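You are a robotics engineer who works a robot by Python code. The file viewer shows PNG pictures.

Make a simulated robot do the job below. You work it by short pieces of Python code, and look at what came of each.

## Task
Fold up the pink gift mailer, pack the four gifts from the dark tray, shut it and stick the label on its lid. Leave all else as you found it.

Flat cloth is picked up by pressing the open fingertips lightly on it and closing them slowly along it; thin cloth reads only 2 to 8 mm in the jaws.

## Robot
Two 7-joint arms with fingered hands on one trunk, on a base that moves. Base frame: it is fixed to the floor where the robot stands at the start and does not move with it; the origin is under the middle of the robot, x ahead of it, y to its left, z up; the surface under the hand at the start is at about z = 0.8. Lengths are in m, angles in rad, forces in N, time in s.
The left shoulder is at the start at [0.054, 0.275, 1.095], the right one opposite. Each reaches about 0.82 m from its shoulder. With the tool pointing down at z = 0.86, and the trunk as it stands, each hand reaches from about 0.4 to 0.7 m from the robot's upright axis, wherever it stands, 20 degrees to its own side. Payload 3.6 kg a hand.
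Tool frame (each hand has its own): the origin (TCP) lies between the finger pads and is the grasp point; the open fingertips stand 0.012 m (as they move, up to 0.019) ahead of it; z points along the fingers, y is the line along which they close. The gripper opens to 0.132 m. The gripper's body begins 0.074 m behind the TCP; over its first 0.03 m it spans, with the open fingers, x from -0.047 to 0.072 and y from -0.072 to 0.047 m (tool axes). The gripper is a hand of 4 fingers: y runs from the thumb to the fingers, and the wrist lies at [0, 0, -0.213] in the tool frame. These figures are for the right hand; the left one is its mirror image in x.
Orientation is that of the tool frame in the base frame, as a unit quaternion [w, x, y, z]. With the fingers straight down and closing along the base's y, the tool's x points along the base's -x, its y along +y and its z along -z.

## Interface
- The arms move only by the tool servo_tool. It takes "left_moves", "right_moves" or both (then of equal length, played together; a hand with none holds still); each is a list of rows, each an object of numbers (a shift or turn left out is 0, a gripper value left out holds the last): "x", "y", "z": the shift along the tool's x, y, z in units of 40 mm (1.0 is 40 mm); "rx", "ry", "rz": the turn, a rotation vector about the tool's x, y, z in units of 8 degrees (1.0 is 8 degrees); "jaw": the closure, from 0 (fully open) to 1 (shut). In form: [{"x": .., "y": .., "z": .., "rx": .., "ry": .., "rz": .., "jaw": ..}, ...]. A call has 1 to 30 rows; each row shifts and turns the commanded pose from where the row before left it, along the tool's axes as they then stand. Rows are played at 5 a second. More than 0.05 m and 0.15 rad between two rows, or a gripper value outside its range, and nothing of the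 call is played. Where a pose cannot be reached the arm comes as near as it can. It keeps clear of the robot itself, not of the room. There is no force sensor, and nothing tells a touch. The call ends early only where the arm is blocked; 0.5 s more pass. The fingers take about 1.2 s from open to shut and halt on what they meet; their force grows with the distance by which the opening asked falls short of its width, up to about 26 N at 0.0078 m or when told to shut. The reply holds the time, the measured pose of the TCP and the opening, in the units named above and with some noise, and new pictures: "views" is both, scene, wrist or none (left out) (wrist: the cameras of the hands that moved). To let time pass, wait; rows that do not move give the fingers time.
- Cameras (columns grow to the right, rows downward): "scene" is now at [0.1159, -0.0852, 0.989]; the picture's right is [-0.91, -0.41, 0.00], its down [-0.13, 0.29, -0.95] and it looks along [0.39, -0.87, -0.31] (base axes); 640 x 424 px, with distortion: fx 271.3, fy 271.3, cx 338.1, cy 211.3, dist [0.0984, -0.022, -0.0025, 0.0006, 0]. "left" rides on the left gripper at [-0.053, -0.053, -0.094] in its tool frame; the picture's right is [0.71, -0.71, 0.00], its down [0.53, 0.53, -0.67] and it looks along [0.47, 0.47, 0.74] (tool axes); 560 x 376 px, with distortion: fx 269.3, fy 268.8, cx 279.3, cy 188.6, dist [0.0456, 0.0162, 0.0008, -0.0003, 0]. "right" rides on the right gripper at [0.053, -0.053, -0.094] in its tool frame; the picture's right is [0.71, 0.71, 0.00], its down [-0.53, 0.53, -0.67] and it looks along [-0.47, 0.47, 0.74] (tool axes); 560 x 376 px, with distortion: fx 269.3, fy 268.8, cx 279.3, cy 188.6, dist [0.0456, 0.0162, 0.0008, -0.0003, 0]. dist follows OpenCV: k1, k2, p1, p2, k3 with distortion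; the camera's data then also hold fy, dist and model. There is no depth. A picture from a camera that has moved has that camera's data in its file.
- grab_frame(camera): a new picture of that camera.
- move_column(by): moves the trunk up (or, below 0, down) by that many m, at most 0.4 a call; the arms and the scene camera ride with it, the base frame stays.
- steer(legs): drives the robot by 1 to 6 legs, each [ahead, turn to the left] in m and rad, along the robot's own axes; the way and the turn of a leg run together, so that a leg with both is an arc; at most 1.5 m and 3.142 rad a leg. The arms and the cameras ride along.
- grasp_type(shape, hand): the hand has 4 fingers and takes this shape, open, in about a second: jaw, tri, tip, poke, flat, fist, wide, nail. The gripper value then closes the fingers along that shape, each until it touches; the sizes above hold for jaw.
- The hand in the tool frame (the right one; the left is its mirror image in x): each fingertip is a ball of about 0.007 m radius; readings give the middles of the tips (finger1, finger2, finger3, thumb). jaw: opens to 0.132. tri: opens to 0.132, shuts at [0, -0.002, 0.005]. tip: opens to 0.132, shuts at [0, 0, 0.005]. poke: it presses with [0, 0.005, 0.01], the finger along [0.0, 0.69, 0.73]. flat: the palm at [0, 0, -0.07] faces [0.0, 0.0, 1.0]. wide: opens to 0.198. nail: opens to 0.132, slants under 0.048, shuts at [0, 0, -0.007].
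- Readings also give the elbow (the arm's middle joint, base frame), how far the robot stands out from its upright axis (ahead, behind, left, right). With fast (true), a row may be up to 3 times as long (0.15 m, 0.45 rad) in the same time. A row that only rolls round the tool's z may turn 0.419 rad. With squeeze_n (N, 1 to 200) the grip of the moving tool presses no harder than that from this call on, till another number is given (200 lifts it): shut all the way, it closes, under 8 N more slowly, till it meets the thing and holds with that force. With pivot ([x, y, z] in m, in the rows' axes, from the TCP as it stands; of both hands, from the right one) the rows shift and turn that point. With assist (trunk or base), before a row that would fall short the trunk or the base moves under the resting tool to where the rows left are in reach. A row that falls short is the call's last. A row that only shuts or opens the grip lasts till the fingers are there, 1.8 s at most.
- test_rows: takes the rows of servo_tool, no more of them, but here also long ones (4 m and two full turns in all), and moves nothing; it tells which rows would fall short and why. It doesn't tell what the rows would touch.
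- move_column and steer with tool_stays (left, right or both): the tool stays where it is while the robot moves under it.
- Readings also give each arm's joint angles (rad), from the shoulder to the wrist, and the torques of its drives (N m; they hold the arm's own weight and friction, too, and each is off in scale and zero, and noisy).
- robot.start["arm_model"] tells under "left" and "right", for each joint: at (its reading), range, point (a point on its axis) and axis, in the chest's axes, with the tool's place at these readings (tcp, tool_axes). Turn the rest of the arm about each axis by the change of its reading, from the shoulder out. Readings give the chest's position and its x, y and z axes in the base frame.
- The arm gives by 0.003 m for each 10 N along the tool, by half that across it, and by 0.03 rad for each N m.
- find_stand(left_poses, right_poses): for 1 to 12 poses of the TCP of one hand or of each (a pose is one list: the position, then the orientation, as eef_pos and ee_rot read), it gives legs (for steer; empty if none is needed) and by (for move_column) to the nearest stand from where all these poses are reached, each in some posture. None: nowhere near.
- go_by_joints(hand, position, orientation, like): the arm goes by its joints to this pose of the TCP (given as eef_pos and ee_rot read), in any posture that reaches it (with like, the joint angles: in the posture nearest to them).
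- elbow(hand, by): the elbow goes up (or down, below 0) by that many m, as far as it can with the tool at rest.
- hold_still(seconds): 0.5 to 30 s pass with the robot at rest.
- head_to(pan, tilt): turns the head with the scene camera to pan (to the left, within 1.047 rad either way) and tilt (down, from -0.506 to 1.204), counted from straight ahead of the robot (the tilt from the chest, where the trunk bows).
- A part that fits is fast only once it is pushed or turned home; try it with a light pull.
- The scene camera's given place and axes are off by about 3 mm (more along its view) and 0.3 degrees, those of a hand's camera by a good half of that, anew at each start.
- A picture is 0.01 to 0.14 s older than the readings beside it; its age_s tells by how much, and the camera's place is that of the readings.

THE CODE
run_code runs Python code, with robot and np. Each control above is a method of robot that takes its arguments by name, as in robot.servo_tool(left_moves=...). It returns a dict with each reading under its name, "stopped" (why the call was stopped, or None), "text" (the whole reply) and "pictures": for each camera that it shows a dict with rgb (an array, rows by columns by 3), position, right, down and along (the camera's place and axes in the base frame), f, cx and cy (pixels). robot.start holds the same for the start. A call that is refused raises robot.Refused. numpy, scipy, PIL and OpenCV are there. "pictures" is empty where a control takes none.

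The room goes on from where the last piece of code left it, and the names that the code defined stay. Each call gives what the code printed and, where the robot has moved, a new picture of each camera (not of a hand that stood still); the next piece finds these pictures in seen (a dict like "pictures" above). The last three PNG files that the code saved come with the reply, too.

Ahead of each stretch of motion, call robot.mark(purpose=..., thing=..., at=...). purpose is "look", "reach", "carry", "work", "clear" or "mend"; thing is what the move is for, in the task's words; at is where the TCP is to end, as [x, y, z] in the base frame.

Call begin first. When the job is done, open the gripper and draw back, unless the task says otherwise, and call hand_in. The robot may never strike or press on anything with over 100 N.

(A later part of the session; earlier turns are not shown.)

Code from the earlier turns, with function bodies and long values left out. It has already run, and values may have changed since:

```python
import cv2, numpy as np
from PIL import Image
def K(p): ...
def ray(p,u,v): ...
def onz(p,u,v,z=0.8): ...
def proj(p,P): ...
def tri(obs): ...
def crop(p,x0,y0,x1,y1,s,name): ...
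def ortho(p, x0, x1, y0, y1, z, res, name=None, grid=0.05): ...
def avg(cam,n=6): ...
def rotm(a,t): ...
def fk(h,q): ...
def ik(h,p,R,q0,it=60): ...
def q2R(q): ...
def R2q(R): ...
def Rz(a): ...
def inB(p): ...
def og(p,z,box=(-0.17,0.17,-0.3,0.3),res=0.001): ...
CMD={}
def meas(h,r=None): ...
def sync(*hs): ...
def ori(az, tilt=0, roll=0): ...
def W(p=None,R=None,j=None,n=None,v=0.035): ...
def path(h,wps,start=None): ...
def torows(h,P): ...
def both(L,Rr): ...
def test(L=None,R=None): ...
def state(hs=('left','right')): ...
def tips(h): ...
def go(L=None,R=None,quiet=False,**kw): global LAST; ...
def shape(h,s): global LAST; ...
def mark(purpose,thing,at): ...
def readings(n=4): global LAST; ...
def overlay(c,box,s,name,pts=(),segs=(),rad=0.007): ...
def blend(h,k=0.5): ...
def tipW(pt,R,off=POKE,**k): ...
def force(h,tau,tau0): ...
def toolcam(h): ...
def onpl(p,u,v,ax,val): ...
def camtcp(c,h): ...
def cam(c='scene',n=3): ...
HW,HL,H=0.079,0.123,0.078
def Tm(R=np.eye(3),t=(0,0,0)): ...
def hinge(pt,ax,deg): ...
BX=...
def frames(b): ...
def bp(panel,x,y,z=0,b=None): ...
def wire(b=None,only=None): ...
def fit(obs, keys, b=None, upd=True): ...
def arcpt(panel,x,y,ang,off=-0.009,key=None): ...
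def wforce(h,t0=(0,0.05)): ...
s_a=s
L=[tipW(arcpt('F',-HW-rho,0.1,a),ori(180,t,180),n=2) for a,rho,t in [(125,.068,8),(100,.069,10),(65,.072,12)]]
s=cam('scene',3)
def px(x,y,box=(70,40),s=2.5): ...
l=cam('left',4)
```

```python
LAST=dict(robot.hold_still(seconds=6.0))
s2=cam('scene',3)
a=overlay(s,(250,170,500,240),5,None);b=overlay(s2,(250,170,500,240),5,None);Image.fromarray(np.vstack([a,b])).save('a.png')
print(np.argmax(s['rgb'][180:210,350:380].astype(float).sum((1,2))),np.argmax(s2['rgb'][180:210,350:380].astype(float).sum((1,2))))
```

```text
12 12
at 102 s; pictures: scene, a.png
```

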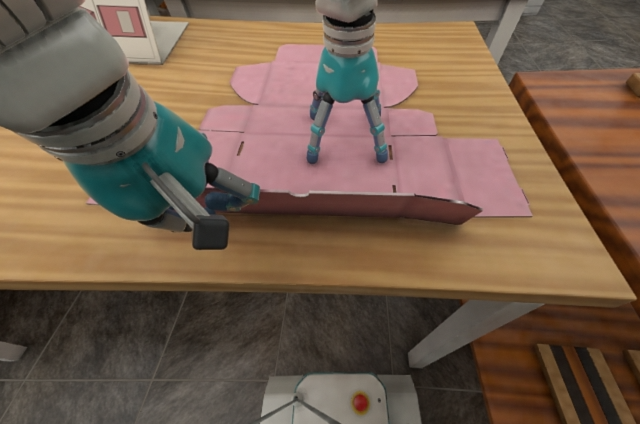

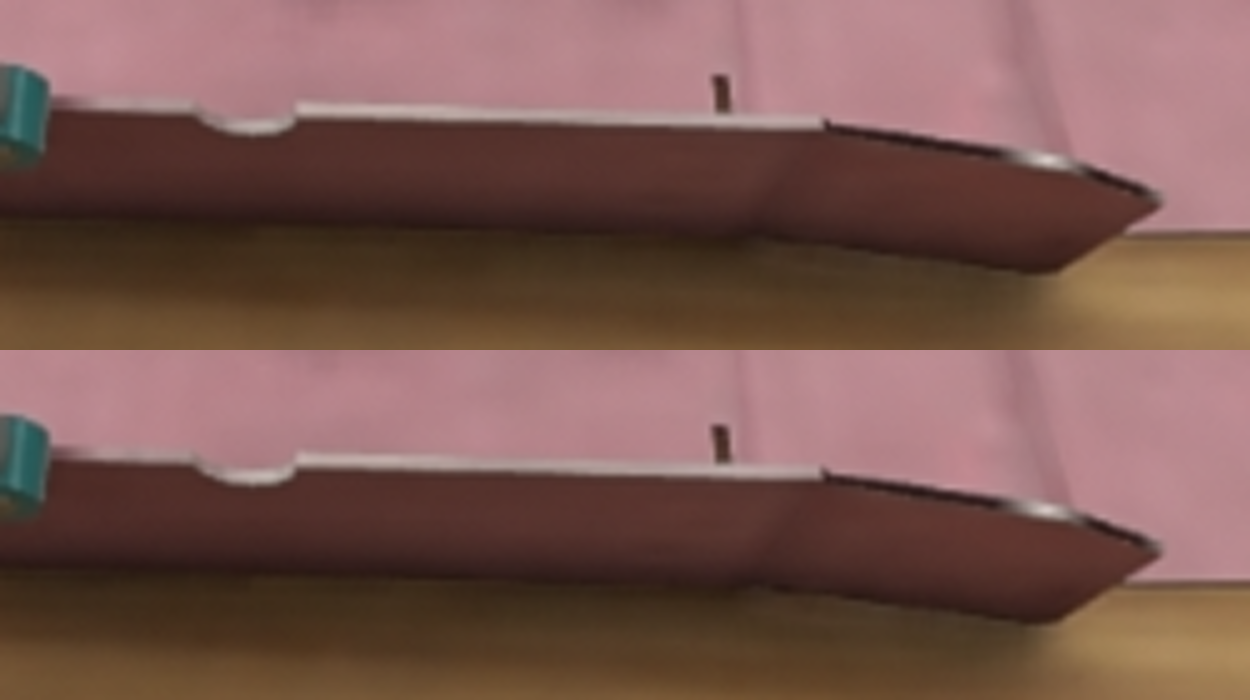

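```python
mark('work','front wall of the pink gift mailer',[-0.01,0.09,0.045])
Rk=ori(177.7,10,180)
for grp in [[(90,.069),(115,.069)],[(132,.069)],[(146,.069)]]:
    go(L=[tipW(arcpt('F',-HW-rho,0.085,a),Rk,n=2) for a,rho in grp],quiet=True)
    print(grp,LAST['left_joint torques'],wforce('left'),(meas('left')[0]-CMD['left'][0])*1000)
    sx=cam('scene',2)
s_a=sx
for i in range(3):
    LAST=dict(robot.hold_still(seconds=3.0));print(LAST['left_joint torques'],wforce('left'))
s_b=cam('scene',2)
a=overlay(s_a,(70,120,550,240),2.5,None);b=overlay(s_b,(70,120,550,240),2.5,None);Image.fromarray(np.vstack([a,b])).save('a.png')
```

```text
["left joints allow a turn about the tool's z of: [2.269, -5.411]"]
[(90, 0.069), (115, 0.069)] [13.67, 5.34, 3.59, -2.55, -0.45, 0.1, -0.05] [-2.8306  0.8115 -0.5044] [-1.4447 -1.3387 -1.3028]
["left joints allow a turn about the tool's z of: [2.094, -5.411]"]
[(132, 0.069)] [13.82, 5.92, 3.57, -2.66, -0.47, 0.16, -0.03] [-3.1717  0.3712 -0.5619] [-0.1125 -0.439  -0.4632]
["left joints allow a turn about the tool's z of: [1.92, -5.411]"]
[(146, 0.069)] [13.77, 5.55, 3.51, -3.98, -0.69, 0.05, -0.09] [-4.5916  1.07   -0.8173] [-3.2075 -0.7669  0.5903]
[12.66, 5.65, 3.13, -3.07, -0.5, -0.12, -0.05] [-3.1451  1.5528 -0.5732]
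[11.79, 4.95, 2.89, -2.8, -0.4, -0.12, -0.06] [-2.4835  1.3986 -0.4542]
[12.2, 5.13, 2.96, -2.43, -0.36, -0.14, -0.04] [-2.1966  1.4282 -0.403 ]
at 114 s; pictures: scene, left, a.png
```

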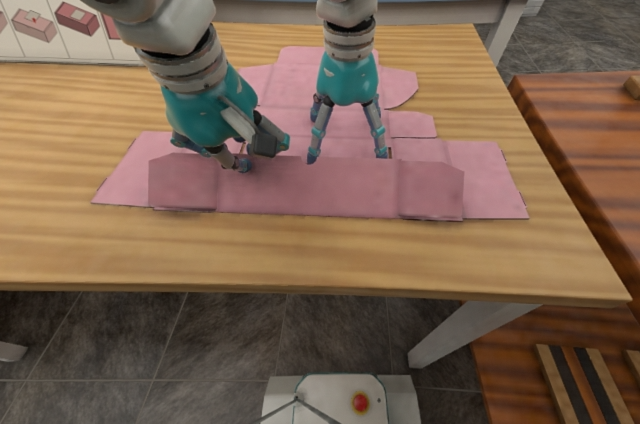

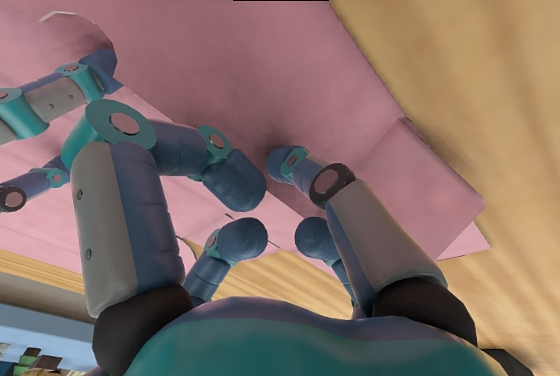

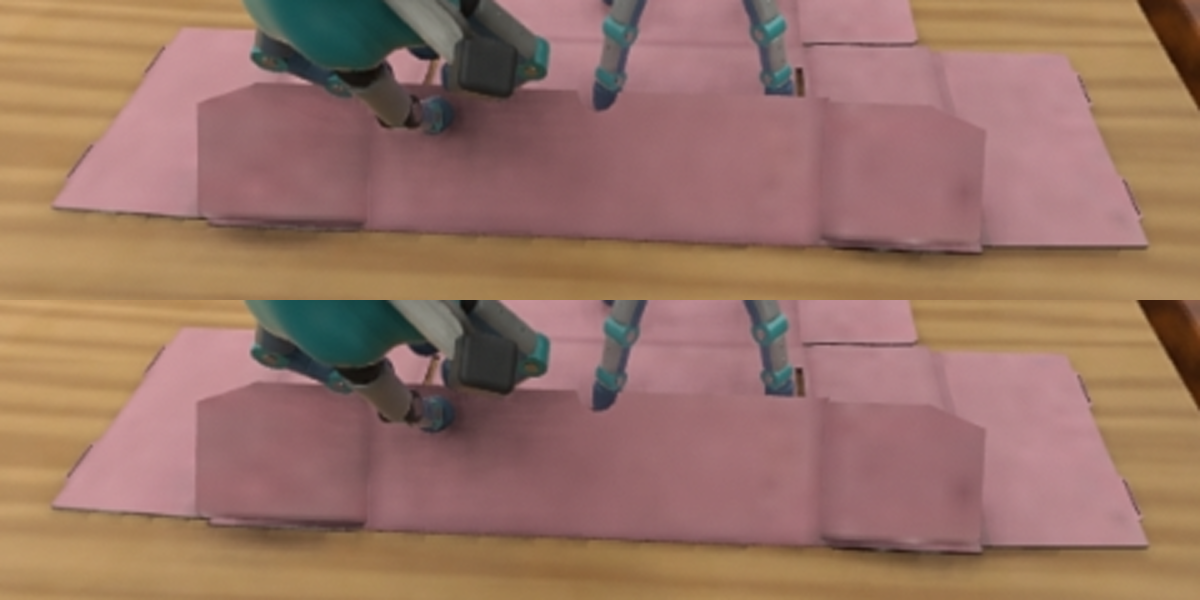

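```python
mark('clear','front wall of the pink gift mailer',[-0.1,0.1,0.07])
L=[tipW(arcpt('F',-HW-rho,0.09,a),Rk,n=2) for a,rho in [(120,.069),(95,.069),(68,.074)]]
go(L=L);print(wforce('left'),tips('left')[3])
LAST=dict(robot.hold_still(seconds=1.0))
s=cam('scene',3)
b=dict(BX);b['F']=90
overlay(s,(70,40,550,300),2.5,'a.png',tips('left')[3:],wire(b));
```

```text
["left joints allow a turn about the tool's z of: [2.094, -5.236]"]
left p [-0.096   0.0981  0.0692] err mm [-0.5 -1.6 -0.4] rot err deg [ 0.2 -0.1  0.2] gap 0.0001 poke
   q [1.66, 0.559, -2.119, 2.15, -2.157, 0.895, -1.023] tau [12.52, 5.51, 3.53, -0.2, 0.06, -0.01, -0.1] elbow [-0.0694  0.2943  0.4867]
[0.4497 0.0374 0.0797] [-0.0952  0.0981  0.0643]
at 117 s; pictures: scene, left, a.png
```

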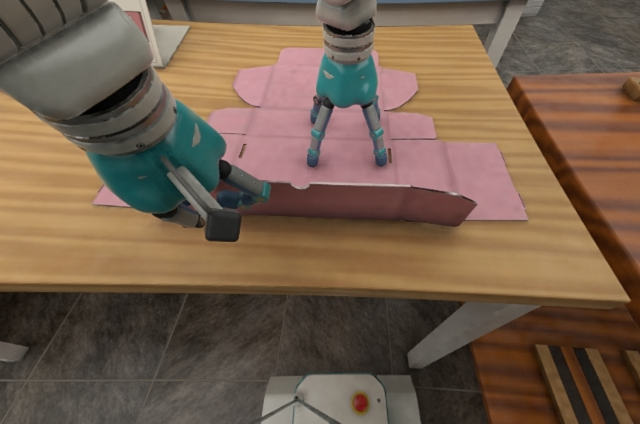

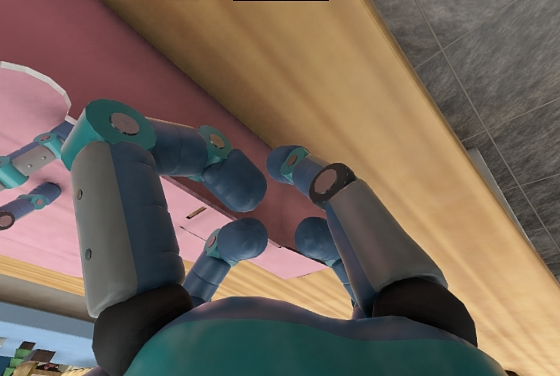

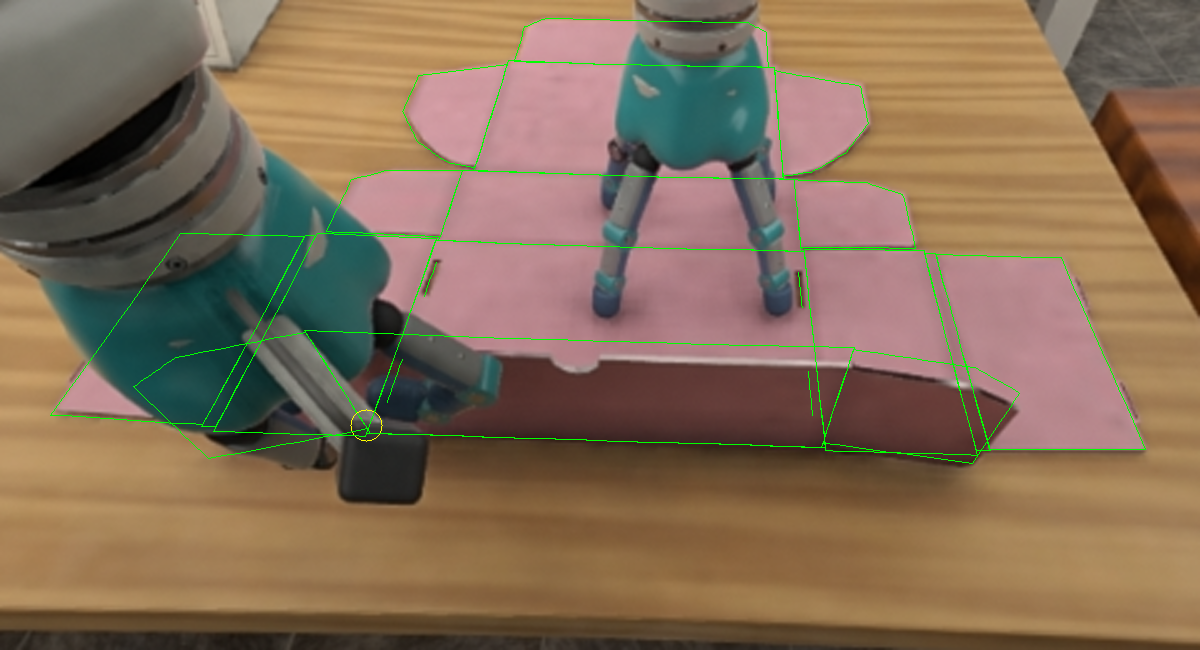

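```python
BX['F']=83
fit([(s,*px(433,277),'base',.042,.118),(s,*px(799,289),'base',.042,-.118),(s,*px(1145,449),'iR',-.074,-.285),(s,*px(1063,259),'iR',.074,-.285),(s,*px(55,412),'iL',-.074,.285),(s,*px(850,364),'F',-.157,-.121),(s,*px(575,356),'F',-.157,0),(s,*px(1018,409),'eFR',-.14,-.196),(s,*px(968,464),'eFR',-.083,-.196)],['x','y','th','F','eFR'])
b=dict(BX);b['F']=140
fit([(s_b,70+829/2.5,120+98/2.5,'F',-.157,-.121),(s_b,70+986/2.5,120+128/2.5,'eFR',-.14,-.196),(s_b,70+196/2.5,120+102/2.5,'eFL',-.14,.196)],['F','eFR','eFL'],b,False)
print(s['position'],LAST['chest position']);state()
```

```text
{'x': 0.0214, 'y': 0.0055, 'th': -2.8, 'F': 82.7, 'eFR': -7.2} res [-0.8 -0.4  0.3  0.  -0.6  0.5 -0.5 -0.2 -1.  -1.3  1.2  0.2  0.2 -0.2  0.5 -0.2  0.4  0.1]
{'F': 135.9, 'eFR': -10.5, 'eFL': -9.6} res [ 0.  -2.5  0.   0.3  0.  -0.8]
[-0.2688 -0.0318  0.3038] [-0.1468, -0.6474, 1.2382]
left p [-0.0957  0.0982  0.0693] err mm [-0.1 -1.5 -0.3] rot err deg [ 0.  -0.1  0.2] gap 0.0001 poke
   q [1.662, 0.559, -2.119, 2.15, -2.157, 0.895, -1.025] tau [12.03, 5.07, 3.52, -0.09, -0.06, 0.03, -0.06] elbow [-0.0694  0.2943  0.4867]
right p [ 0.09   -0.0462  0.0135] err mm [ 2.  -1.2  6.5] rot err deg [ 0.1 -0.  -0. ] gap 0.1317 jaw
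   q [1.326, 0.051, -1.655, 0.688, -1.525, 1.126, 0.115] tau [10.78, 2.41, 1.71, -0.39, 0.11, -0.21, -0.05] elbow [-0.0963 -0.2328  0.3491]
at 117 s; pictures: none, as the robot has not moved
```

```python
def BP(p,b=None):
    b=b or BX;return Rz(np.radians(b['th']))@np.array(p,float)+np.array([b['x'],b['y'],0])
def BO(az,tilt=0,roll=0,b=None): return ori(az+(b or BX)['th'],tilt,roll)
B1=dict(BX,x=-0.015,y=0.0,th=25)
FL=np.array([0,0,0.012])
Rbar=BO(86,78,-45,B1)
L=[W([-0.125,0.16,0.11],ori(180,14,140),n=5),W([-0.09,0.27,0.16],ori(150,25,40),n=8),W(BP([0.17,0.30,0.13],B1),BO(86,65,-45,B1),n=10)]
Rr=[W([0.07,-0.04,0.06],j=0.1,n=3),W([0.0,-0.02,0.11],BO(190),j=0.4,n=6),W(BP([-0.086,0.045,0.11]),BO(135),j=0.55,n=8)]
test(L+[tipW(BP([0.19,0.24,0.038],B1),Rbar,FL),tipW(BP([0.19,0.08,0.038],B1),Rbar,FL),tipW(BP([0.13,0.08,0.06],B1),Rbar,FL),tipW(BP([0.065,0.08,0.085],B1),Rbar,FL)],None)
Rl_=Rz(np.radians(25))@rotm([1,0,0],np.radians(18))@ori(135)
test(None,Rr+[W(BP([-0.086,0.045,0.058])),W(BP([-0.08,0.025,0.18],B1),Rl_),W(BP([-0.086,0.045,0.058],B1),BO(135,b=B1)),W(BP([-0.086,0.045,0.11],B1)),W(BP([-0.015,-0.02,0.11],B1)),W(BP([-0.015,-0.02,0.01],B1))])
```

```text
38 rows: every row is in reach
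left fingertips at the last pose, as now bent (base frame): [[0.311, -0.597, 0.879], [0.284, -0.599, 0.879], [0.284, -0.604, 0.905], [0.301, -0.631, 0.885]]
36 rows: every row is in reach
right fingertips at the last pose, as now bent (base frame): [[0.196, -0.808, 0.806], [0.18, -0.706, 0.806], [0.282, -0.689, 0.806], [0.298, -0.791, 0.805]]
at 117 s; pictures: scene
```

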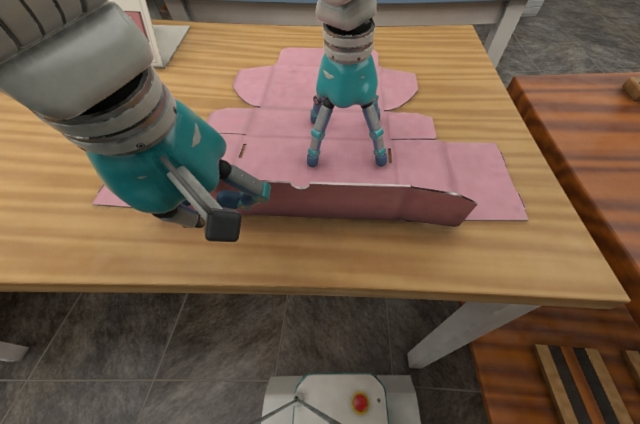

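```python
mark('reach','front wall of the pink gift mailer, to lift the blank',BP([-0.086,0.045,0.1]))
L=[W([-0.125,0.17,0.11],ori(180,14,140),n=5),W([-0.09,0.29,0.16],ori(150,25,40),n=12),W(BP([0.17,0.33,0.13],B1),BO(86,65,-45,B1),n=10)]
Rr=[W([0.08,-0.043,0.04],j=0.0,n=3),W([0.03,-0.03,0.10],BO(200),j=0.2,n=8),W(BP([-0.086,0.045,0.105]),BO(135),j=0.55,n=14)]
go(L,Rr)
shape('left','flat')
s=cam('scene',3);overlay(s,(70,40,550,300),2.5,'a.png',tips('right'),wire());
c=cam('right',3);overlay(c,(0,0,560,376),2,'b.png',tips('right'),wire(only=['F','eFL']));
```

```text
["left joints allow a turn about the tool's z of: [2.269, -4.887]", "right joints allow a turn about the tool's z of: [0.524, -5.411]"]
left p [-0.0012  0.368   0.1287] err mm [-0.8 -3.  -1.3] rot err deg [ 0.  -0.   0.2] gap 0.0001 poke
   q [0.784, 1.471, -1.531, 1.463, 0.131, 0.927, -1.473] tau [8.26, 12.33, 4.47, -1.1, 0.35, 0.36, -0.12] elbow [-0.276   0.5441  0.4227]
right p [-0.06    0.0554  0.1068] err mm [2.3 0.8 1.8] rot err deg [ 0.2 -0.   0.3] gap 0.0588 jaw
   q [1.576, 0.073, -1.635, 1.375, -1.574, 1.206, 2.435] tau [13.39, 3.63, 5.23, -0.59, 0.11, 0.01, -0.05] elbow [-0.083  -0.2162  0.4212]
left flat None [[-0.0179, -0.0004, 0.012], [-0.0003, 0.0251, 0.014], [0.0188, 0.0002, 0.0129], [0.0, 0.0187, -0.004]]
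at 125 s; pictures: scene, right, left, a.png, b.png
```

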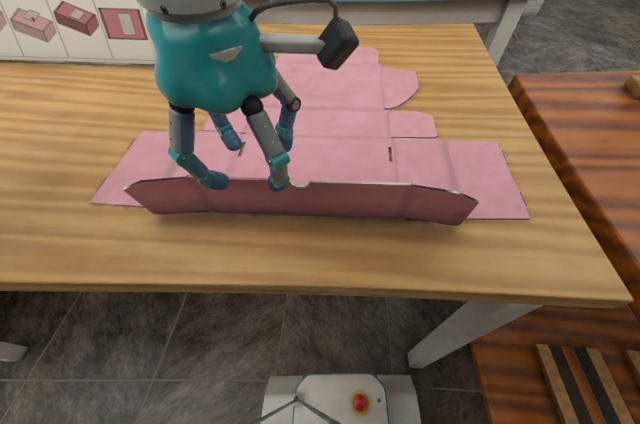

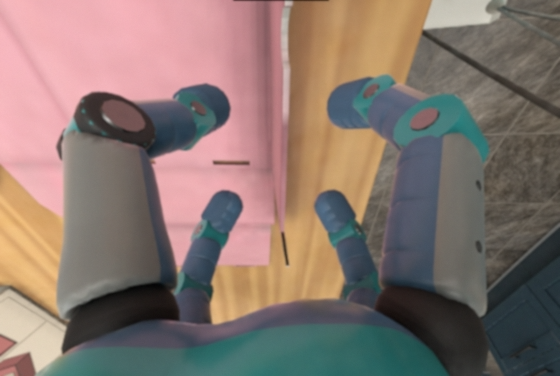

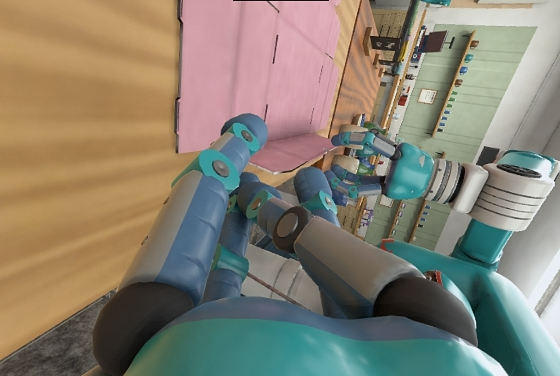

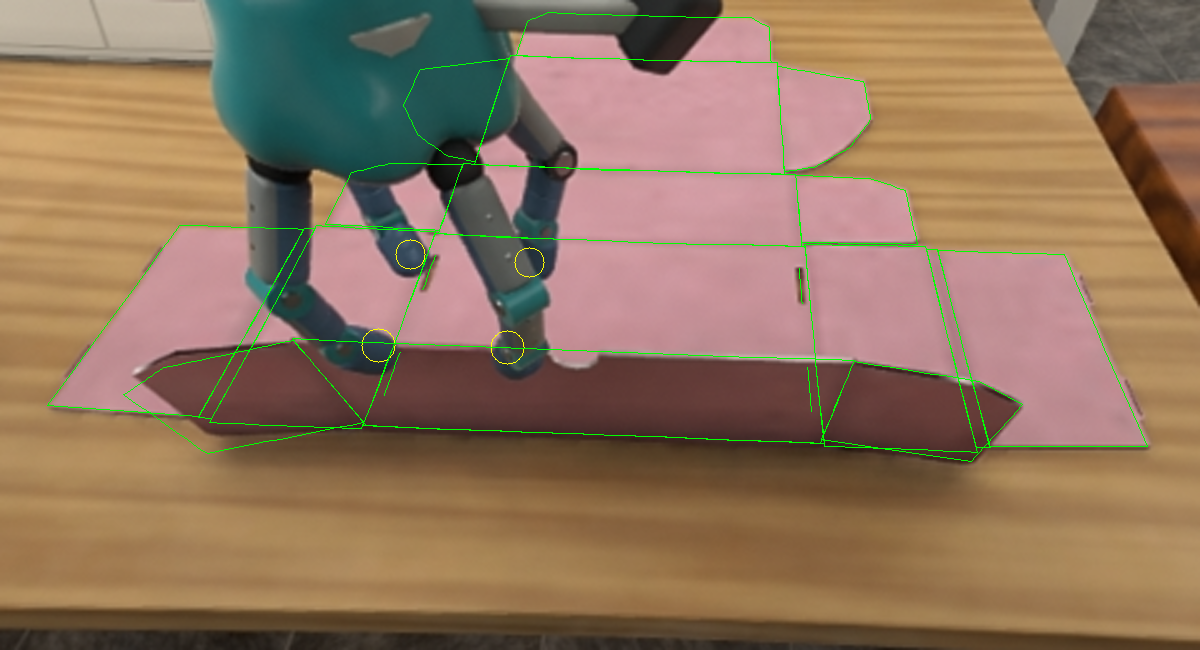

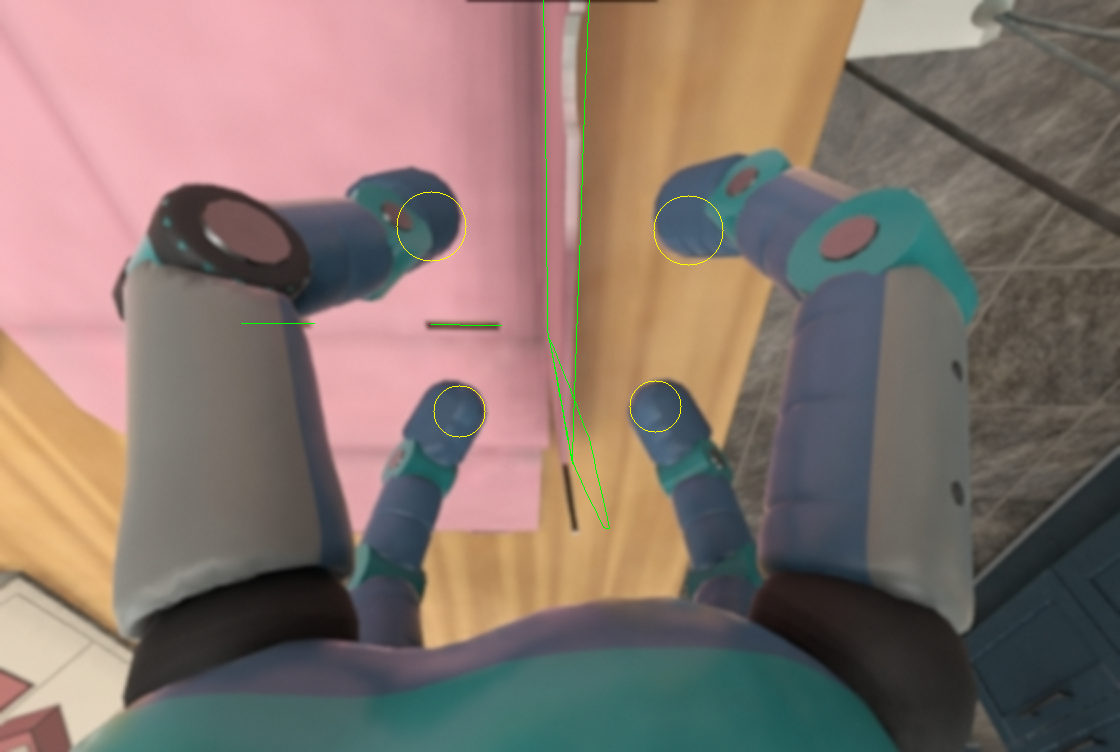

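```python
blend('right',0.6);blend('left',0.6)
BX['eFL']=-1;BX['F']=83.5
mark('reach','front wall of the pink gift mailer',BP([-0.086,0.045,0.058]))
go(R=[W(BP([-0.086,0.045,0.058]),n=3),W(j=1.0,n=3),W(n=1)],squeeze_n=20)
print(LAST['right_fingertips'])
mark('carry','the pink gift mailer, tipped up to free its back wall',BP([-0.08,0.025,0.175],B1))
RX=lambda a: rotm([1,0,0],np.radians(a))
go(R=[W(BP([-0.09,0.04,0.10]),Rz(np.radians(2))@RX(7)@ori(135),n=4),W(BP([-0.07,0.025,0.175],B1),Rz(np.radians(25))@RX(18)@ori(135),n=10)])
```

```text
["right joints allow a turn about the tool's z of: [0.524, -5.411]"]
right p [-0.0631  0.0548  0.0586] err mm [-0.8  0.1  0.6] rot err deg [ 0.  -0.4 -0.1] gap 0.0194 jaw
   q [1.494, 0.021, -1.7, 1.297, -1.63, 1.143, 2.419] tau [13.26, 3.13, 5.04, -0.16, 0.22, -0.01, -0.05] elbow [-0.0894 -0.2102  0.3949]
[[0.0082, -0.0001, 0.0006], [0.0005, 0.0082, 0.0005], [-0.0093, 0.0005, 0.0018], [0.0007, -0.0078, 0.0007]]
["right joints allow a turn about the tool's z of: [1.047, -4.887]"]
right p [-0.0907 -0.0086  0.1763] err mm [-1.6 -1.7  1.3] rot err deg [ 0.2 -0.2 -0.2] gap 0.019 jaw
   q [1.52, 0.513, -1.51, 1.873, -1.522, 1.038, 1.965] tau [13.26, 3.18, 6.23, -0.59, 0.18, -0.29, -0.11] elbow [-0.0702 -0.3483  0.4491]
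at 131 s; pictures: scene, right
```

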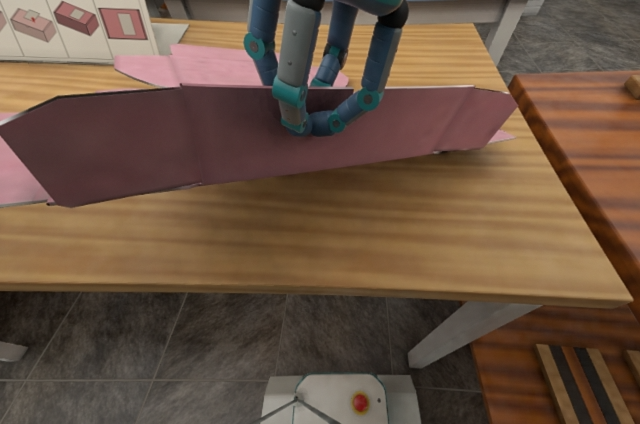

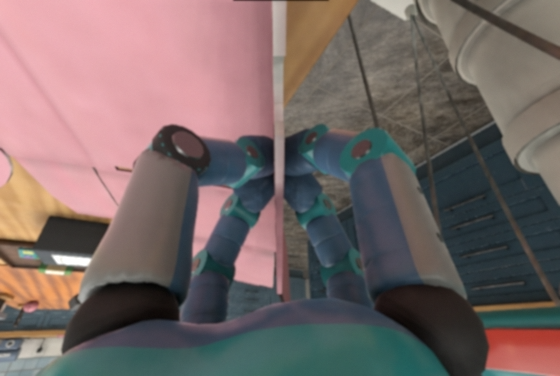

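```python
s=cam('scene',3);l=cam('left',3);c=cam('right',3)
crop(l,0,0,560,376,2,'a.png');crop(s,0,20,560,240,2.4,'b.png');print(l['position'])
```

```text
[0.0389 0.4763 0.1697]
at 131 s; pictures: a.png, b.png
```

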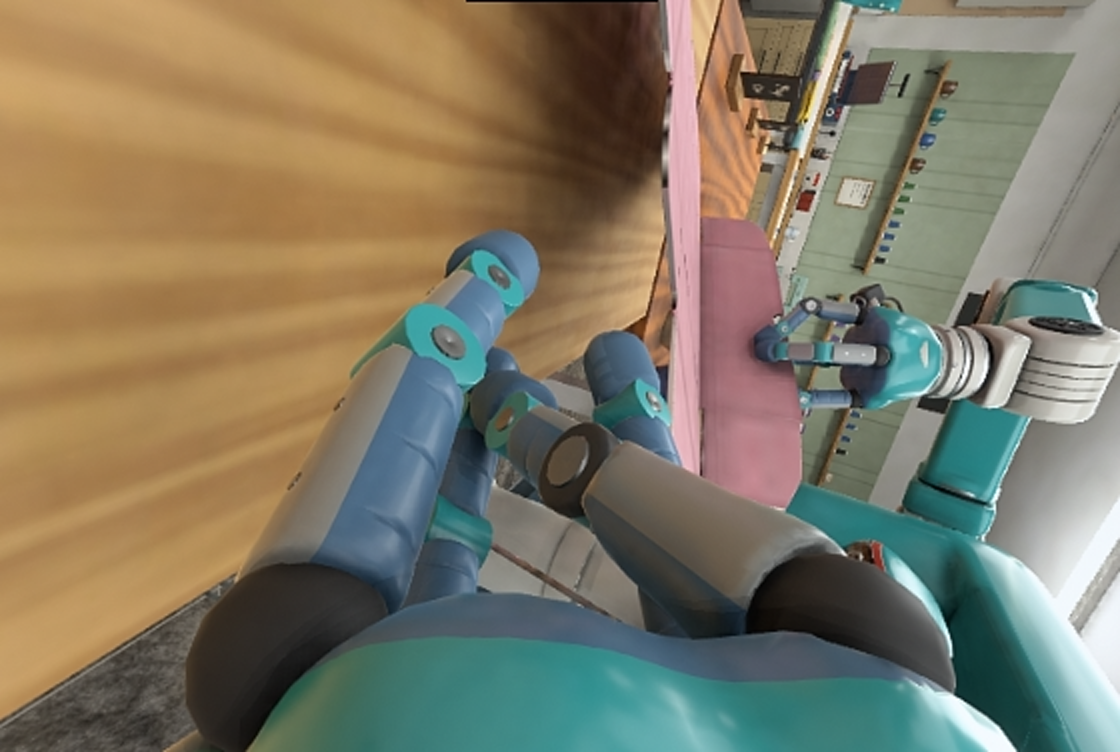

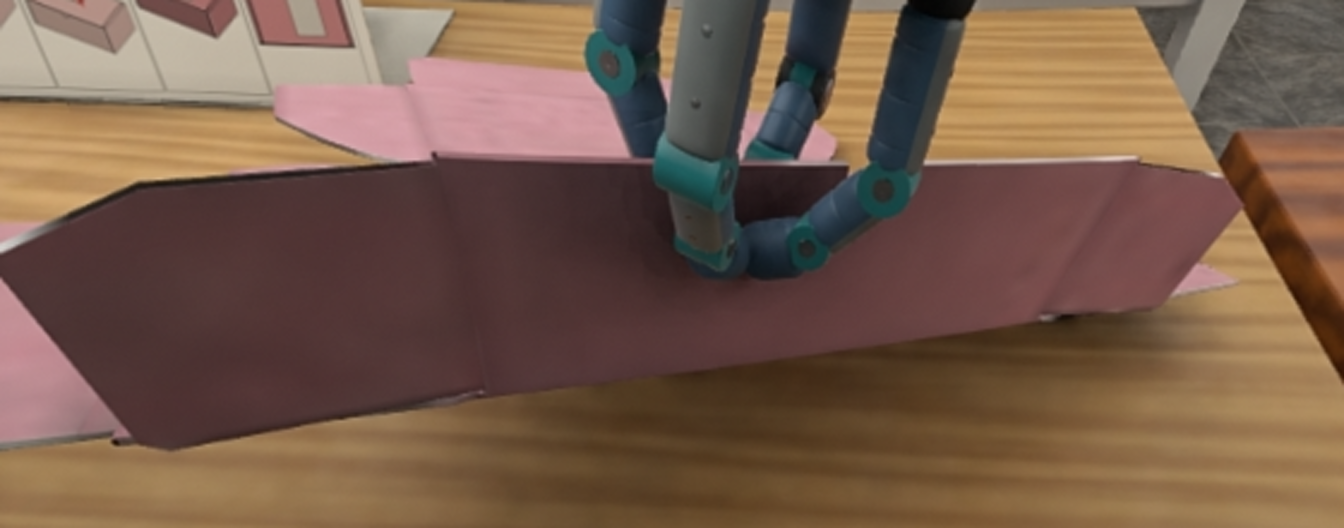

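```python
b=dict(BX,x=0.0,y=0.0,z=0.09,th=25,roll=18,pitch=10,F=73)
q=lambda x,y:px(x,y,(0,20),2.4);ql=lambda x,y:px(x,y,(0,0),2)
b=fit([(s,*q(433,154),'F',-.157,.121),(s,*q(1137,158),'F',-.157,-.121),(s,*q(484,395),'F',-.079,.121),(s,*q(1040,320),'F',-.079,-.121),(s,*q(276,86),'dL',.281,.182),(s,*q(276,118),'dL',.228,.182),(s,*q(408,84),'L',.31,.113),(s,*q(412,60),'T',.375,.106),(s,*q(1238,281),'iR',-.074,-.285),
 (l,*ql(668,75),'L',.159,.115),(l,*ql(767,234),'eFR',-.14,-.196),(l,*ql(795,490),'eFL',-.14,.196)],['x','y','z','th','roll','pitch','F','B','L'],b,False)
overlay(s,(0,20,560,240),2.4,'a.png',[],wire(b));overlay(l,(0,0,560,376),2,'b.png',tips('left'),wire(b))
toB1=lambda p:Rz(np.radians(-25))@(p-np.array([B1['x'],B1['y'],0]))
for a in [('L',.157,.113),('L',.2,.113),('L',.25,.113),('dL',.228,.182),('eBL',.14,.196),('L',.2,0.06),('T',.385,-.092),('base',-.079,0),('base',-.079,-.123),('iL',.074,.285)]: print(a,toB1(bp(*a,b=b)))
```

```text
{'x': -0.0098, 'y': 0.0031, 'z': 0.0904, 'th': 28.7, 'roll': 14.6, 'pitch': 14.2, 'F': 73.7, 'B': 8.7, 'L': -2.9} res [-0.1 -0.3  0.4 -0.5  0.5 -0.2 -2.1 -0.2  0.5  0.5 -0.3 -1.1  0.2  0.2 -0.5 -0.2  1.   1.  -0.2  0.  -7.7 -6.4 -4.1  7.4]
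('L', 0.157, 0.113) [0.1599 0.1173 0.0907]
('L', 0.2, 0.113) [0.2024 0.119  0.0842]
('L', 0.25, 0.113) [0.2518 0.1209 0.0767]
('dL', 0.228, 0.182) [0.2299 0.187  0.0968]
('eBL', 0.14, 0.196) [0.1429 0.1973 0.1127]
('L', 0.2, 0.06) [0.2025 0.0676 0.0713]
('T', 0.385, -0.092) [ 0.3854 -0.0726  0.0063]
('base', -0.079, 0) [-0.0704 -0.0044  0.1098]
('base', -0.079, -0.123) [-0.0702 -0.1237  0.0797]
('iL', 0.074, 0.285) [0.0773 0.2817 0.1418]
at 131 s; pictures: a.png, b.png
```

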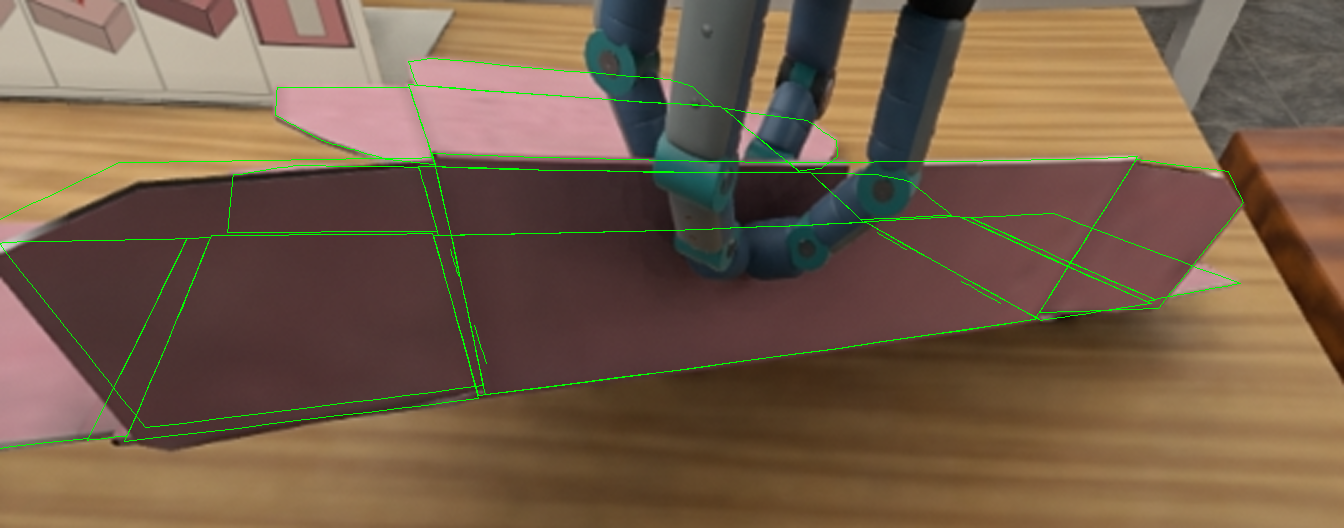

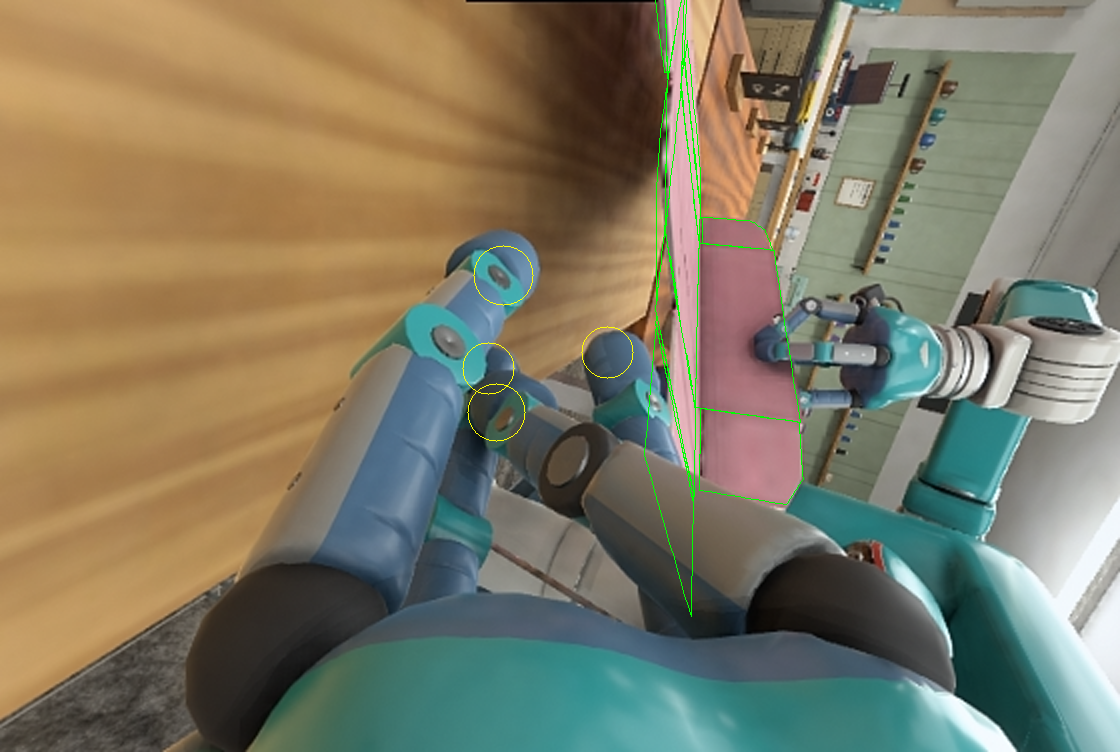

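```python
mark('reach','under the back wall and lid of the mailer',BP([0.2,0.095,0.036],B1))
go(L=[tipW(BP([0.195,0.26,0.05],B1),BO(84,76,-45,B1),FL,n=4),tipW(BP([0.2,0.21,0.036],B1),BO(84,78,-45,B1),FL,n=2),tipW(BP([0.2,0.085,0.036],B1),BO(84,78,-45,B1),FL,n=5)])
print([toB1(t) for t in tips('left')])
l=cam('left',2);crop(l,0,0,560,376,1.5,'a.png')
mark('carry','the pink gift mailer, back onto the table',BP([-0.086,0.045,0.06],B1))
go(L=[tipW(BP([0.2,0.085,0.058],B1),BO(82,84,-45,B1),FL,n=5)],R=[W(BP([-0.078,0.038,0.11],B1),Rz(np.radians(25))@RX(9)@ori(135),n=4),W(BP([-0.084,0.045,0.061],B1),Rz(np.radians(25))@RX(2)@ori(135),n=4)])
```

```text
["left joints allow a turn about the tool's z of: [1.745, -4.712]"]
left p [0.1257 0.1741 0.0384] err mm [-0.8  1.5 -0.1] rot err deg [0.1 0.2 0.2] gap 0.1261 flat
   q [0.827, 0.67, -1.45, 0.735, 0.192, 1.011, -1.503] tau [12.7, 8.12, 3.3, -0.73, 0.44, 0.47, -0.05] elbow [-0.158   0.3911  0.2761]
[array([0.2117, 0.0882, 0.0239]), array([0.1817, 0.0904, 0.0174]), array([0.1873, 0.0839, 0.0484]), array([0.1866, 0.1083, 0.0254])]
["left joints allow a turn about the tool's z of: [1.571, -4.712]", "right joints allow a turn about the tool's z of: [0.873, -5.061]"]
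left p [0.1259 0.1747 0.0579] err mm [-0.9  1.7 -1.4] rot err deg [-0.2  0.2  0.3] gap 0.1261 flat
   q [0.833, 0.639, -1.443, 0.648, 0.241, 1.161, -1.517] tau [13.31, 7.77, 3.3, -1.17, 0.61, 0.54, 0.0] elbow [-0.1576  0.3805  0.2722]
right p [-0.1094  0.0037  0.0623] err mm [ 0.8 -1.6  1.3] rot err deg [ 0.1 -0.2 -0.5] gap 0.0181 jaw
   q [1.497, 0.194, -1.751, 1.67, -1.74, 1.084, 2.169] tau [12.72, 2.47, 4.56, 0.14, 0.31, 0.04, -0.19] elbow [-0.0749 -0.258   0.406 ]
at 137 s; pictures: scene, right, left, a.png
```

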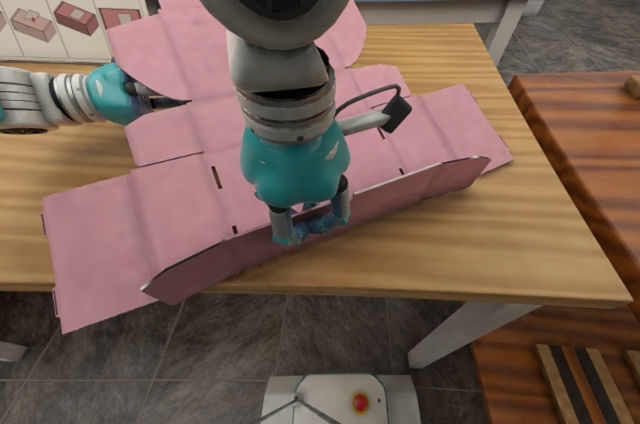

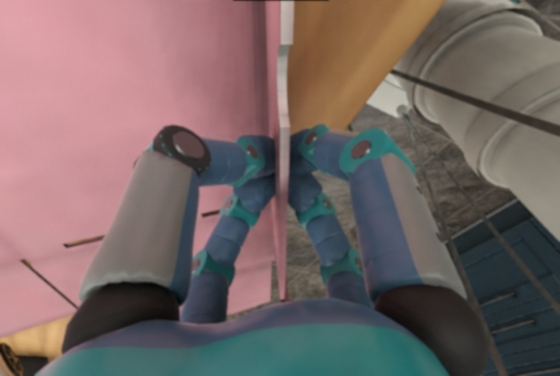

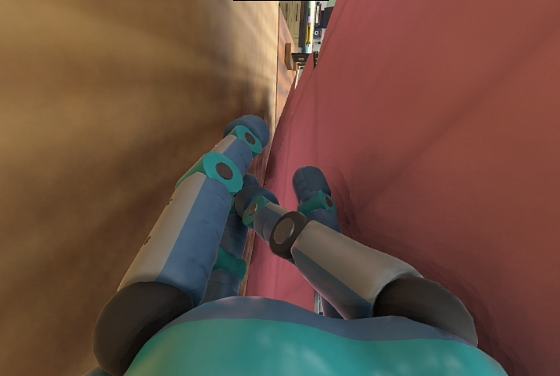

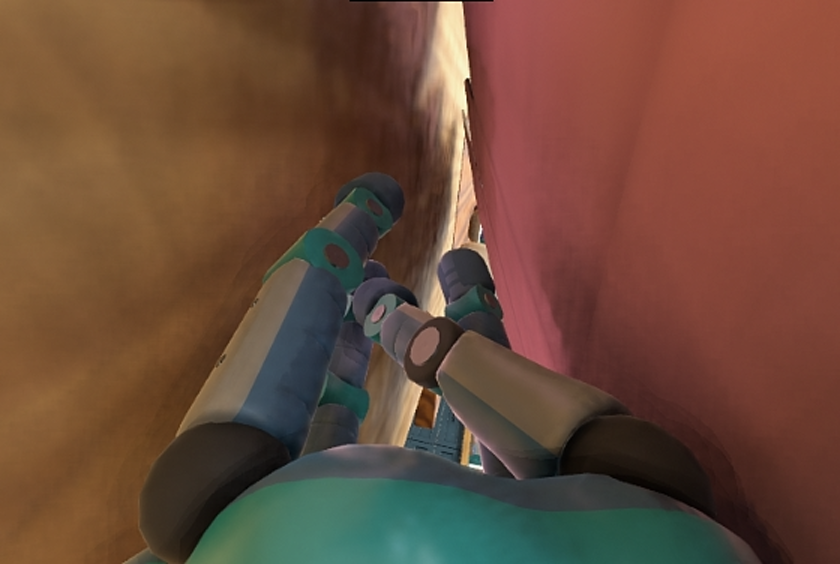

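```python
s=cam('scene',3);c=cam('right',3)
b=dict(B1,z=0.025,pitch=-17,roll=2,F=100,B=0,L=0)
b=fit([(s,217,177,'base',.042,.118),(s,62,334,'iL',-.074,.285),(s,43,197,'iL',.074,.285),(s,513,160,'iR',-.074,-.285),(s,464,85,'iR',.074,-.285),(s,203,153,'oL',.081,.123),(s,142,289,'eFL',-.14,.196),(s,491,159,'eFR',-.14,-.196),(s,124,127,'eBL',.14,.196),(s,192,101,'L',.158,.115),(s,404,67,'eBR',.14,-.196),(s,108,30,'dL',.228,.182)],['x','y','z','th','roll','pitch','F','B','L'],b,False)
overlay(s,(0,0,560,360),2.3,'a.png',tips('right'),wire(b))
for a in [('base',-.079,.123),('base',-.079,-.123),('base',.079,0),('F',-.157,.045)]: print(a,bp(*a,b=b),toB1(bp(*a,b=b)))
```

```text
{'x': -0.0201, 'y': -0.0057, 'z': 0.0299, 'th': 24.0, 'roll': 1.0, 'pitch': -17.5, 'F': 110.9, 'B': 2.4, 'L': 24.2} res [ 0.6  0.5  0.6 -0.  -0.5 -1.   1.5  2.6 -0.3  1.2  1.3 -0.6 -0.7  1.6 -0.8 -5.3  1.3 -1.3  0.6 -0.7 -5.3 -0.8 -2.4 18.8]
('base', -0.079, 0.123) [-0.1396  0.0756  0.0081] [-0.0809  0.1212  0.0081]
('base', -0.079, -0.123) [-0.0382 -0.1485  0.0041] [-0.0838 -0.1247  0.0041]
('base', 0.079, 0) [0.0487 0.025  0.0537] [ 0.0683 -0.0043  0.0537]
('F', -0.157, 0.045) [-0.1027  0.0053  0.0847] [-0.0772  0.0419  0.0847]
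at 137 s; pictures: a.png
```

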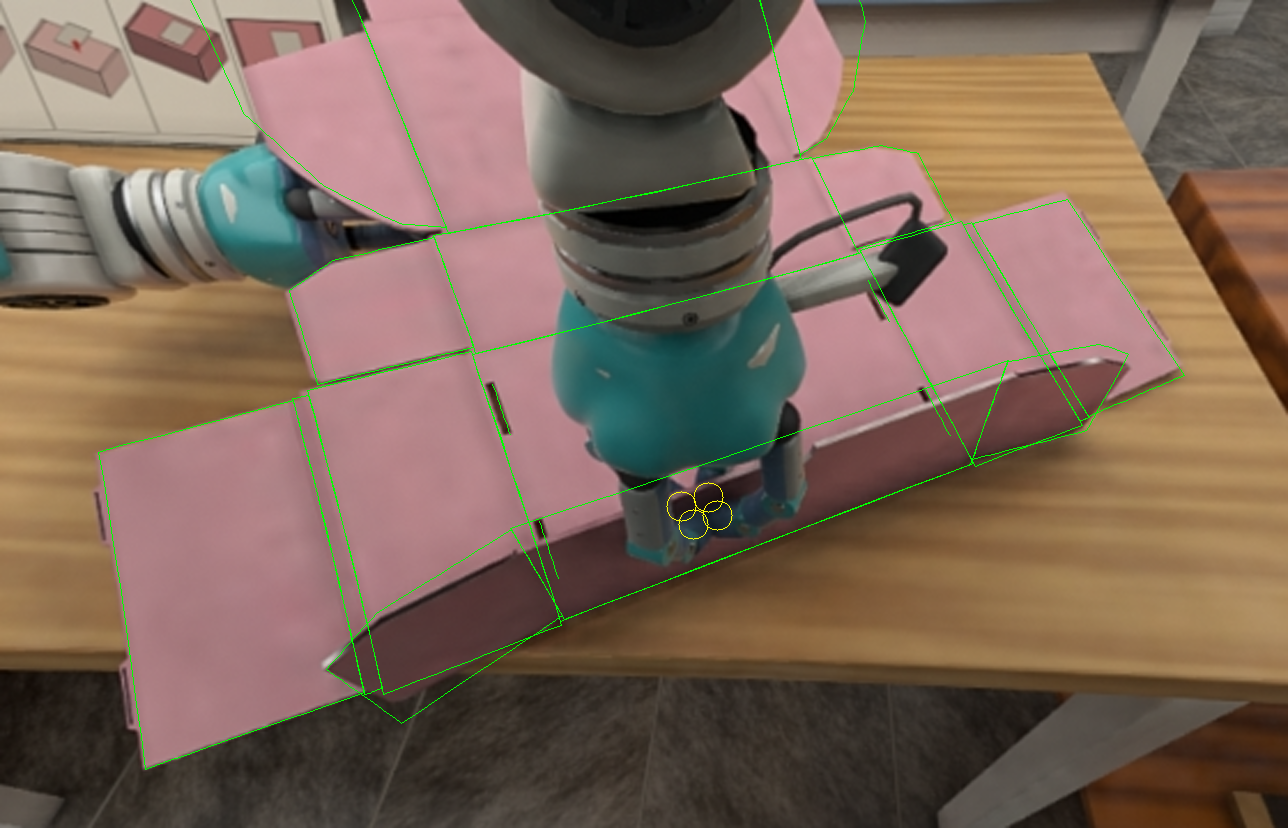

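```python
B1=dict(B1,x=-0.018,y=-0.003,th=24.5)
mark('work','base of the pink gift mailer, pressed flat',BP([-0.026,0.025,0.01],B1))
Rh=BO(135,b=B1)
go(R=[W(BP([-0.088,0.045,0.059],B1),Rh,j=0.7,n=2),W(BP([-0.096,0.045,0.06],B1),j=0.4,n=3),W(n=1),W(BP([-0.098,0.042,0.105],B1),n=3),W(BP([-0.03,0.025,0.10],B1),j=0.5,n=3),W(BP([-0.026,0.025,0.06],B1),n=2)],quiet=True)
s=cam('scene',2);crop(s,0,0,560,360,1.5,'a.png')
go(R=[W(BP([-0.026,0.025,0.02],B1),n=5),W(BP([-0.026,0.025,0.006],B1),n=3)])
```

```text
["right joints allow a turn about the tool's z of: [1.047, -4.887]"]
["right joints allow a turn about the tool's z of: [1.047, -4.887]"]
right p [-0.0482  0.0108  0.0137] err mm [3.8 1.9 7.7] rot err deg [ 0.7 -1.7 -0.2] gap 0.0657 jaw
   q [1.405, 0.108, -1.775, 1.347, -1.735, 1.056, 1.95] tau [4.42, 0.4, -0.54, 0.43, 0.98, 0.3, -0.07] elbow [-0.0847 -0.2461  0.3704]
at 143 s; pictures: scene, right, a.png
```

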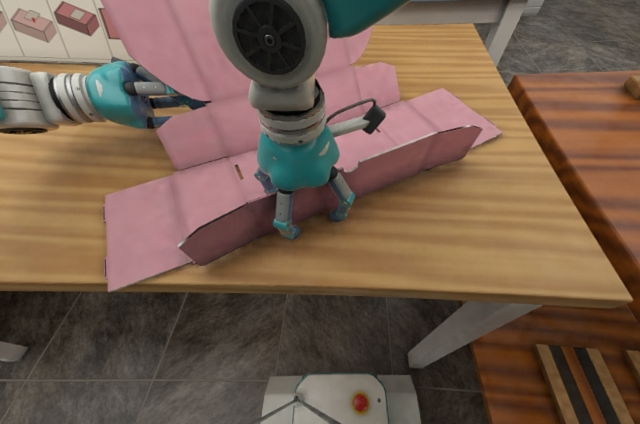

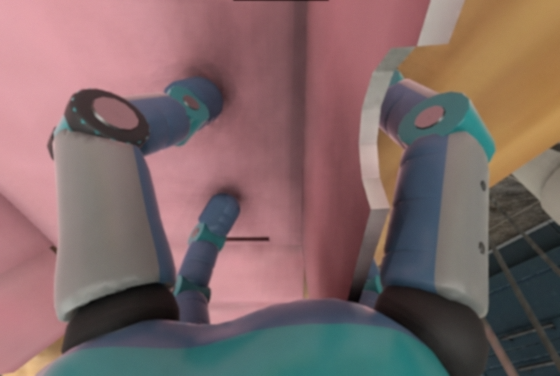

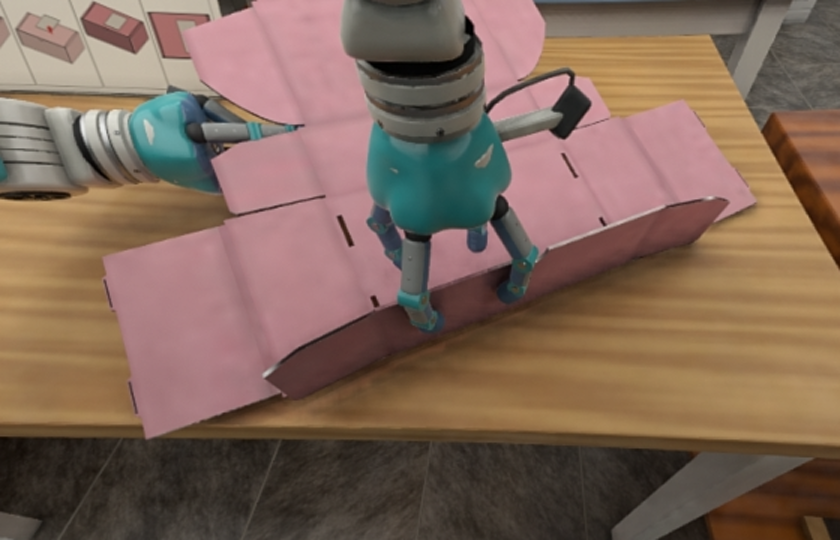

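```python
s=cam('scene',3);c=cam('right',3)
b=dict(B1,x=0.015,y=0.01,z=0.002,pitch=0,roll=0,F=83,B=35,L=0,eFL=-4)
b=fit([(s,239.5,172,'base',.042,.118),(s,108,291,'iL',-.074,.285),(s,105,194.5,'iL',.074,.285),(s,502,134,'iR',-.074,-.285),(s,443,89,'iR',.074,-.285),(s,179,246,'eFL',-.14,.196),(s,481,128,'eFR',-.14,-.196),(s,157,132,'eBL',.14,.196),(s,211,102,'L',.158,.115),(s,394,66,'eBR',.14,-.196),(s,437,132,'F',-.157,-.121),(s,257,0,'L',.31,.113)][:-1],['x','y','th','F','B','eFL','eFR'],b,False)
overlay(s,(0,0,560,360),2.3,'a.png',tips('right'),wire(b))
BX.update(b)
def toBX(p): return Rz(np.radians(-BX['th']))@(p-np.array([BX['x'],BX['y'],0]))
print([toBX(t) for t in tips('right')]);print([toBX(t) for t in tips('left')])
```

```text
{'x': 0.034, 'y': -0.0092, 'th': 26.5, 'F': 85.0, 'B': 48.9, 'eFL': -8.9, 'eFR': -5.1} res [-0.5 -0.5  0.9  0.2  0.8  0.3 -0.3  1.6 -0.8  1.5 -1.2  0.4  1.1 -1.  -0.6 -2.8  0.4 -0.2 -0.4  0.4  0.5 -0.7]
[array([-0.0935,  0.028 ,  0.0063]), array([-0.0916,  0.0841,  0.0084]), array([-0.0368,  0.0802,  0.0106]), array([-0.0371,  0.0258,  0.0099])]
[array([0.1749, 0.1108, 0.0449]), array([0.145 , 0.1141, 0.0384]), array([0.1492, 0.1116, 0.0704]), array([0.151 , 0.1324, 0.0445])]
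at 143 s; pictures: a.png
```

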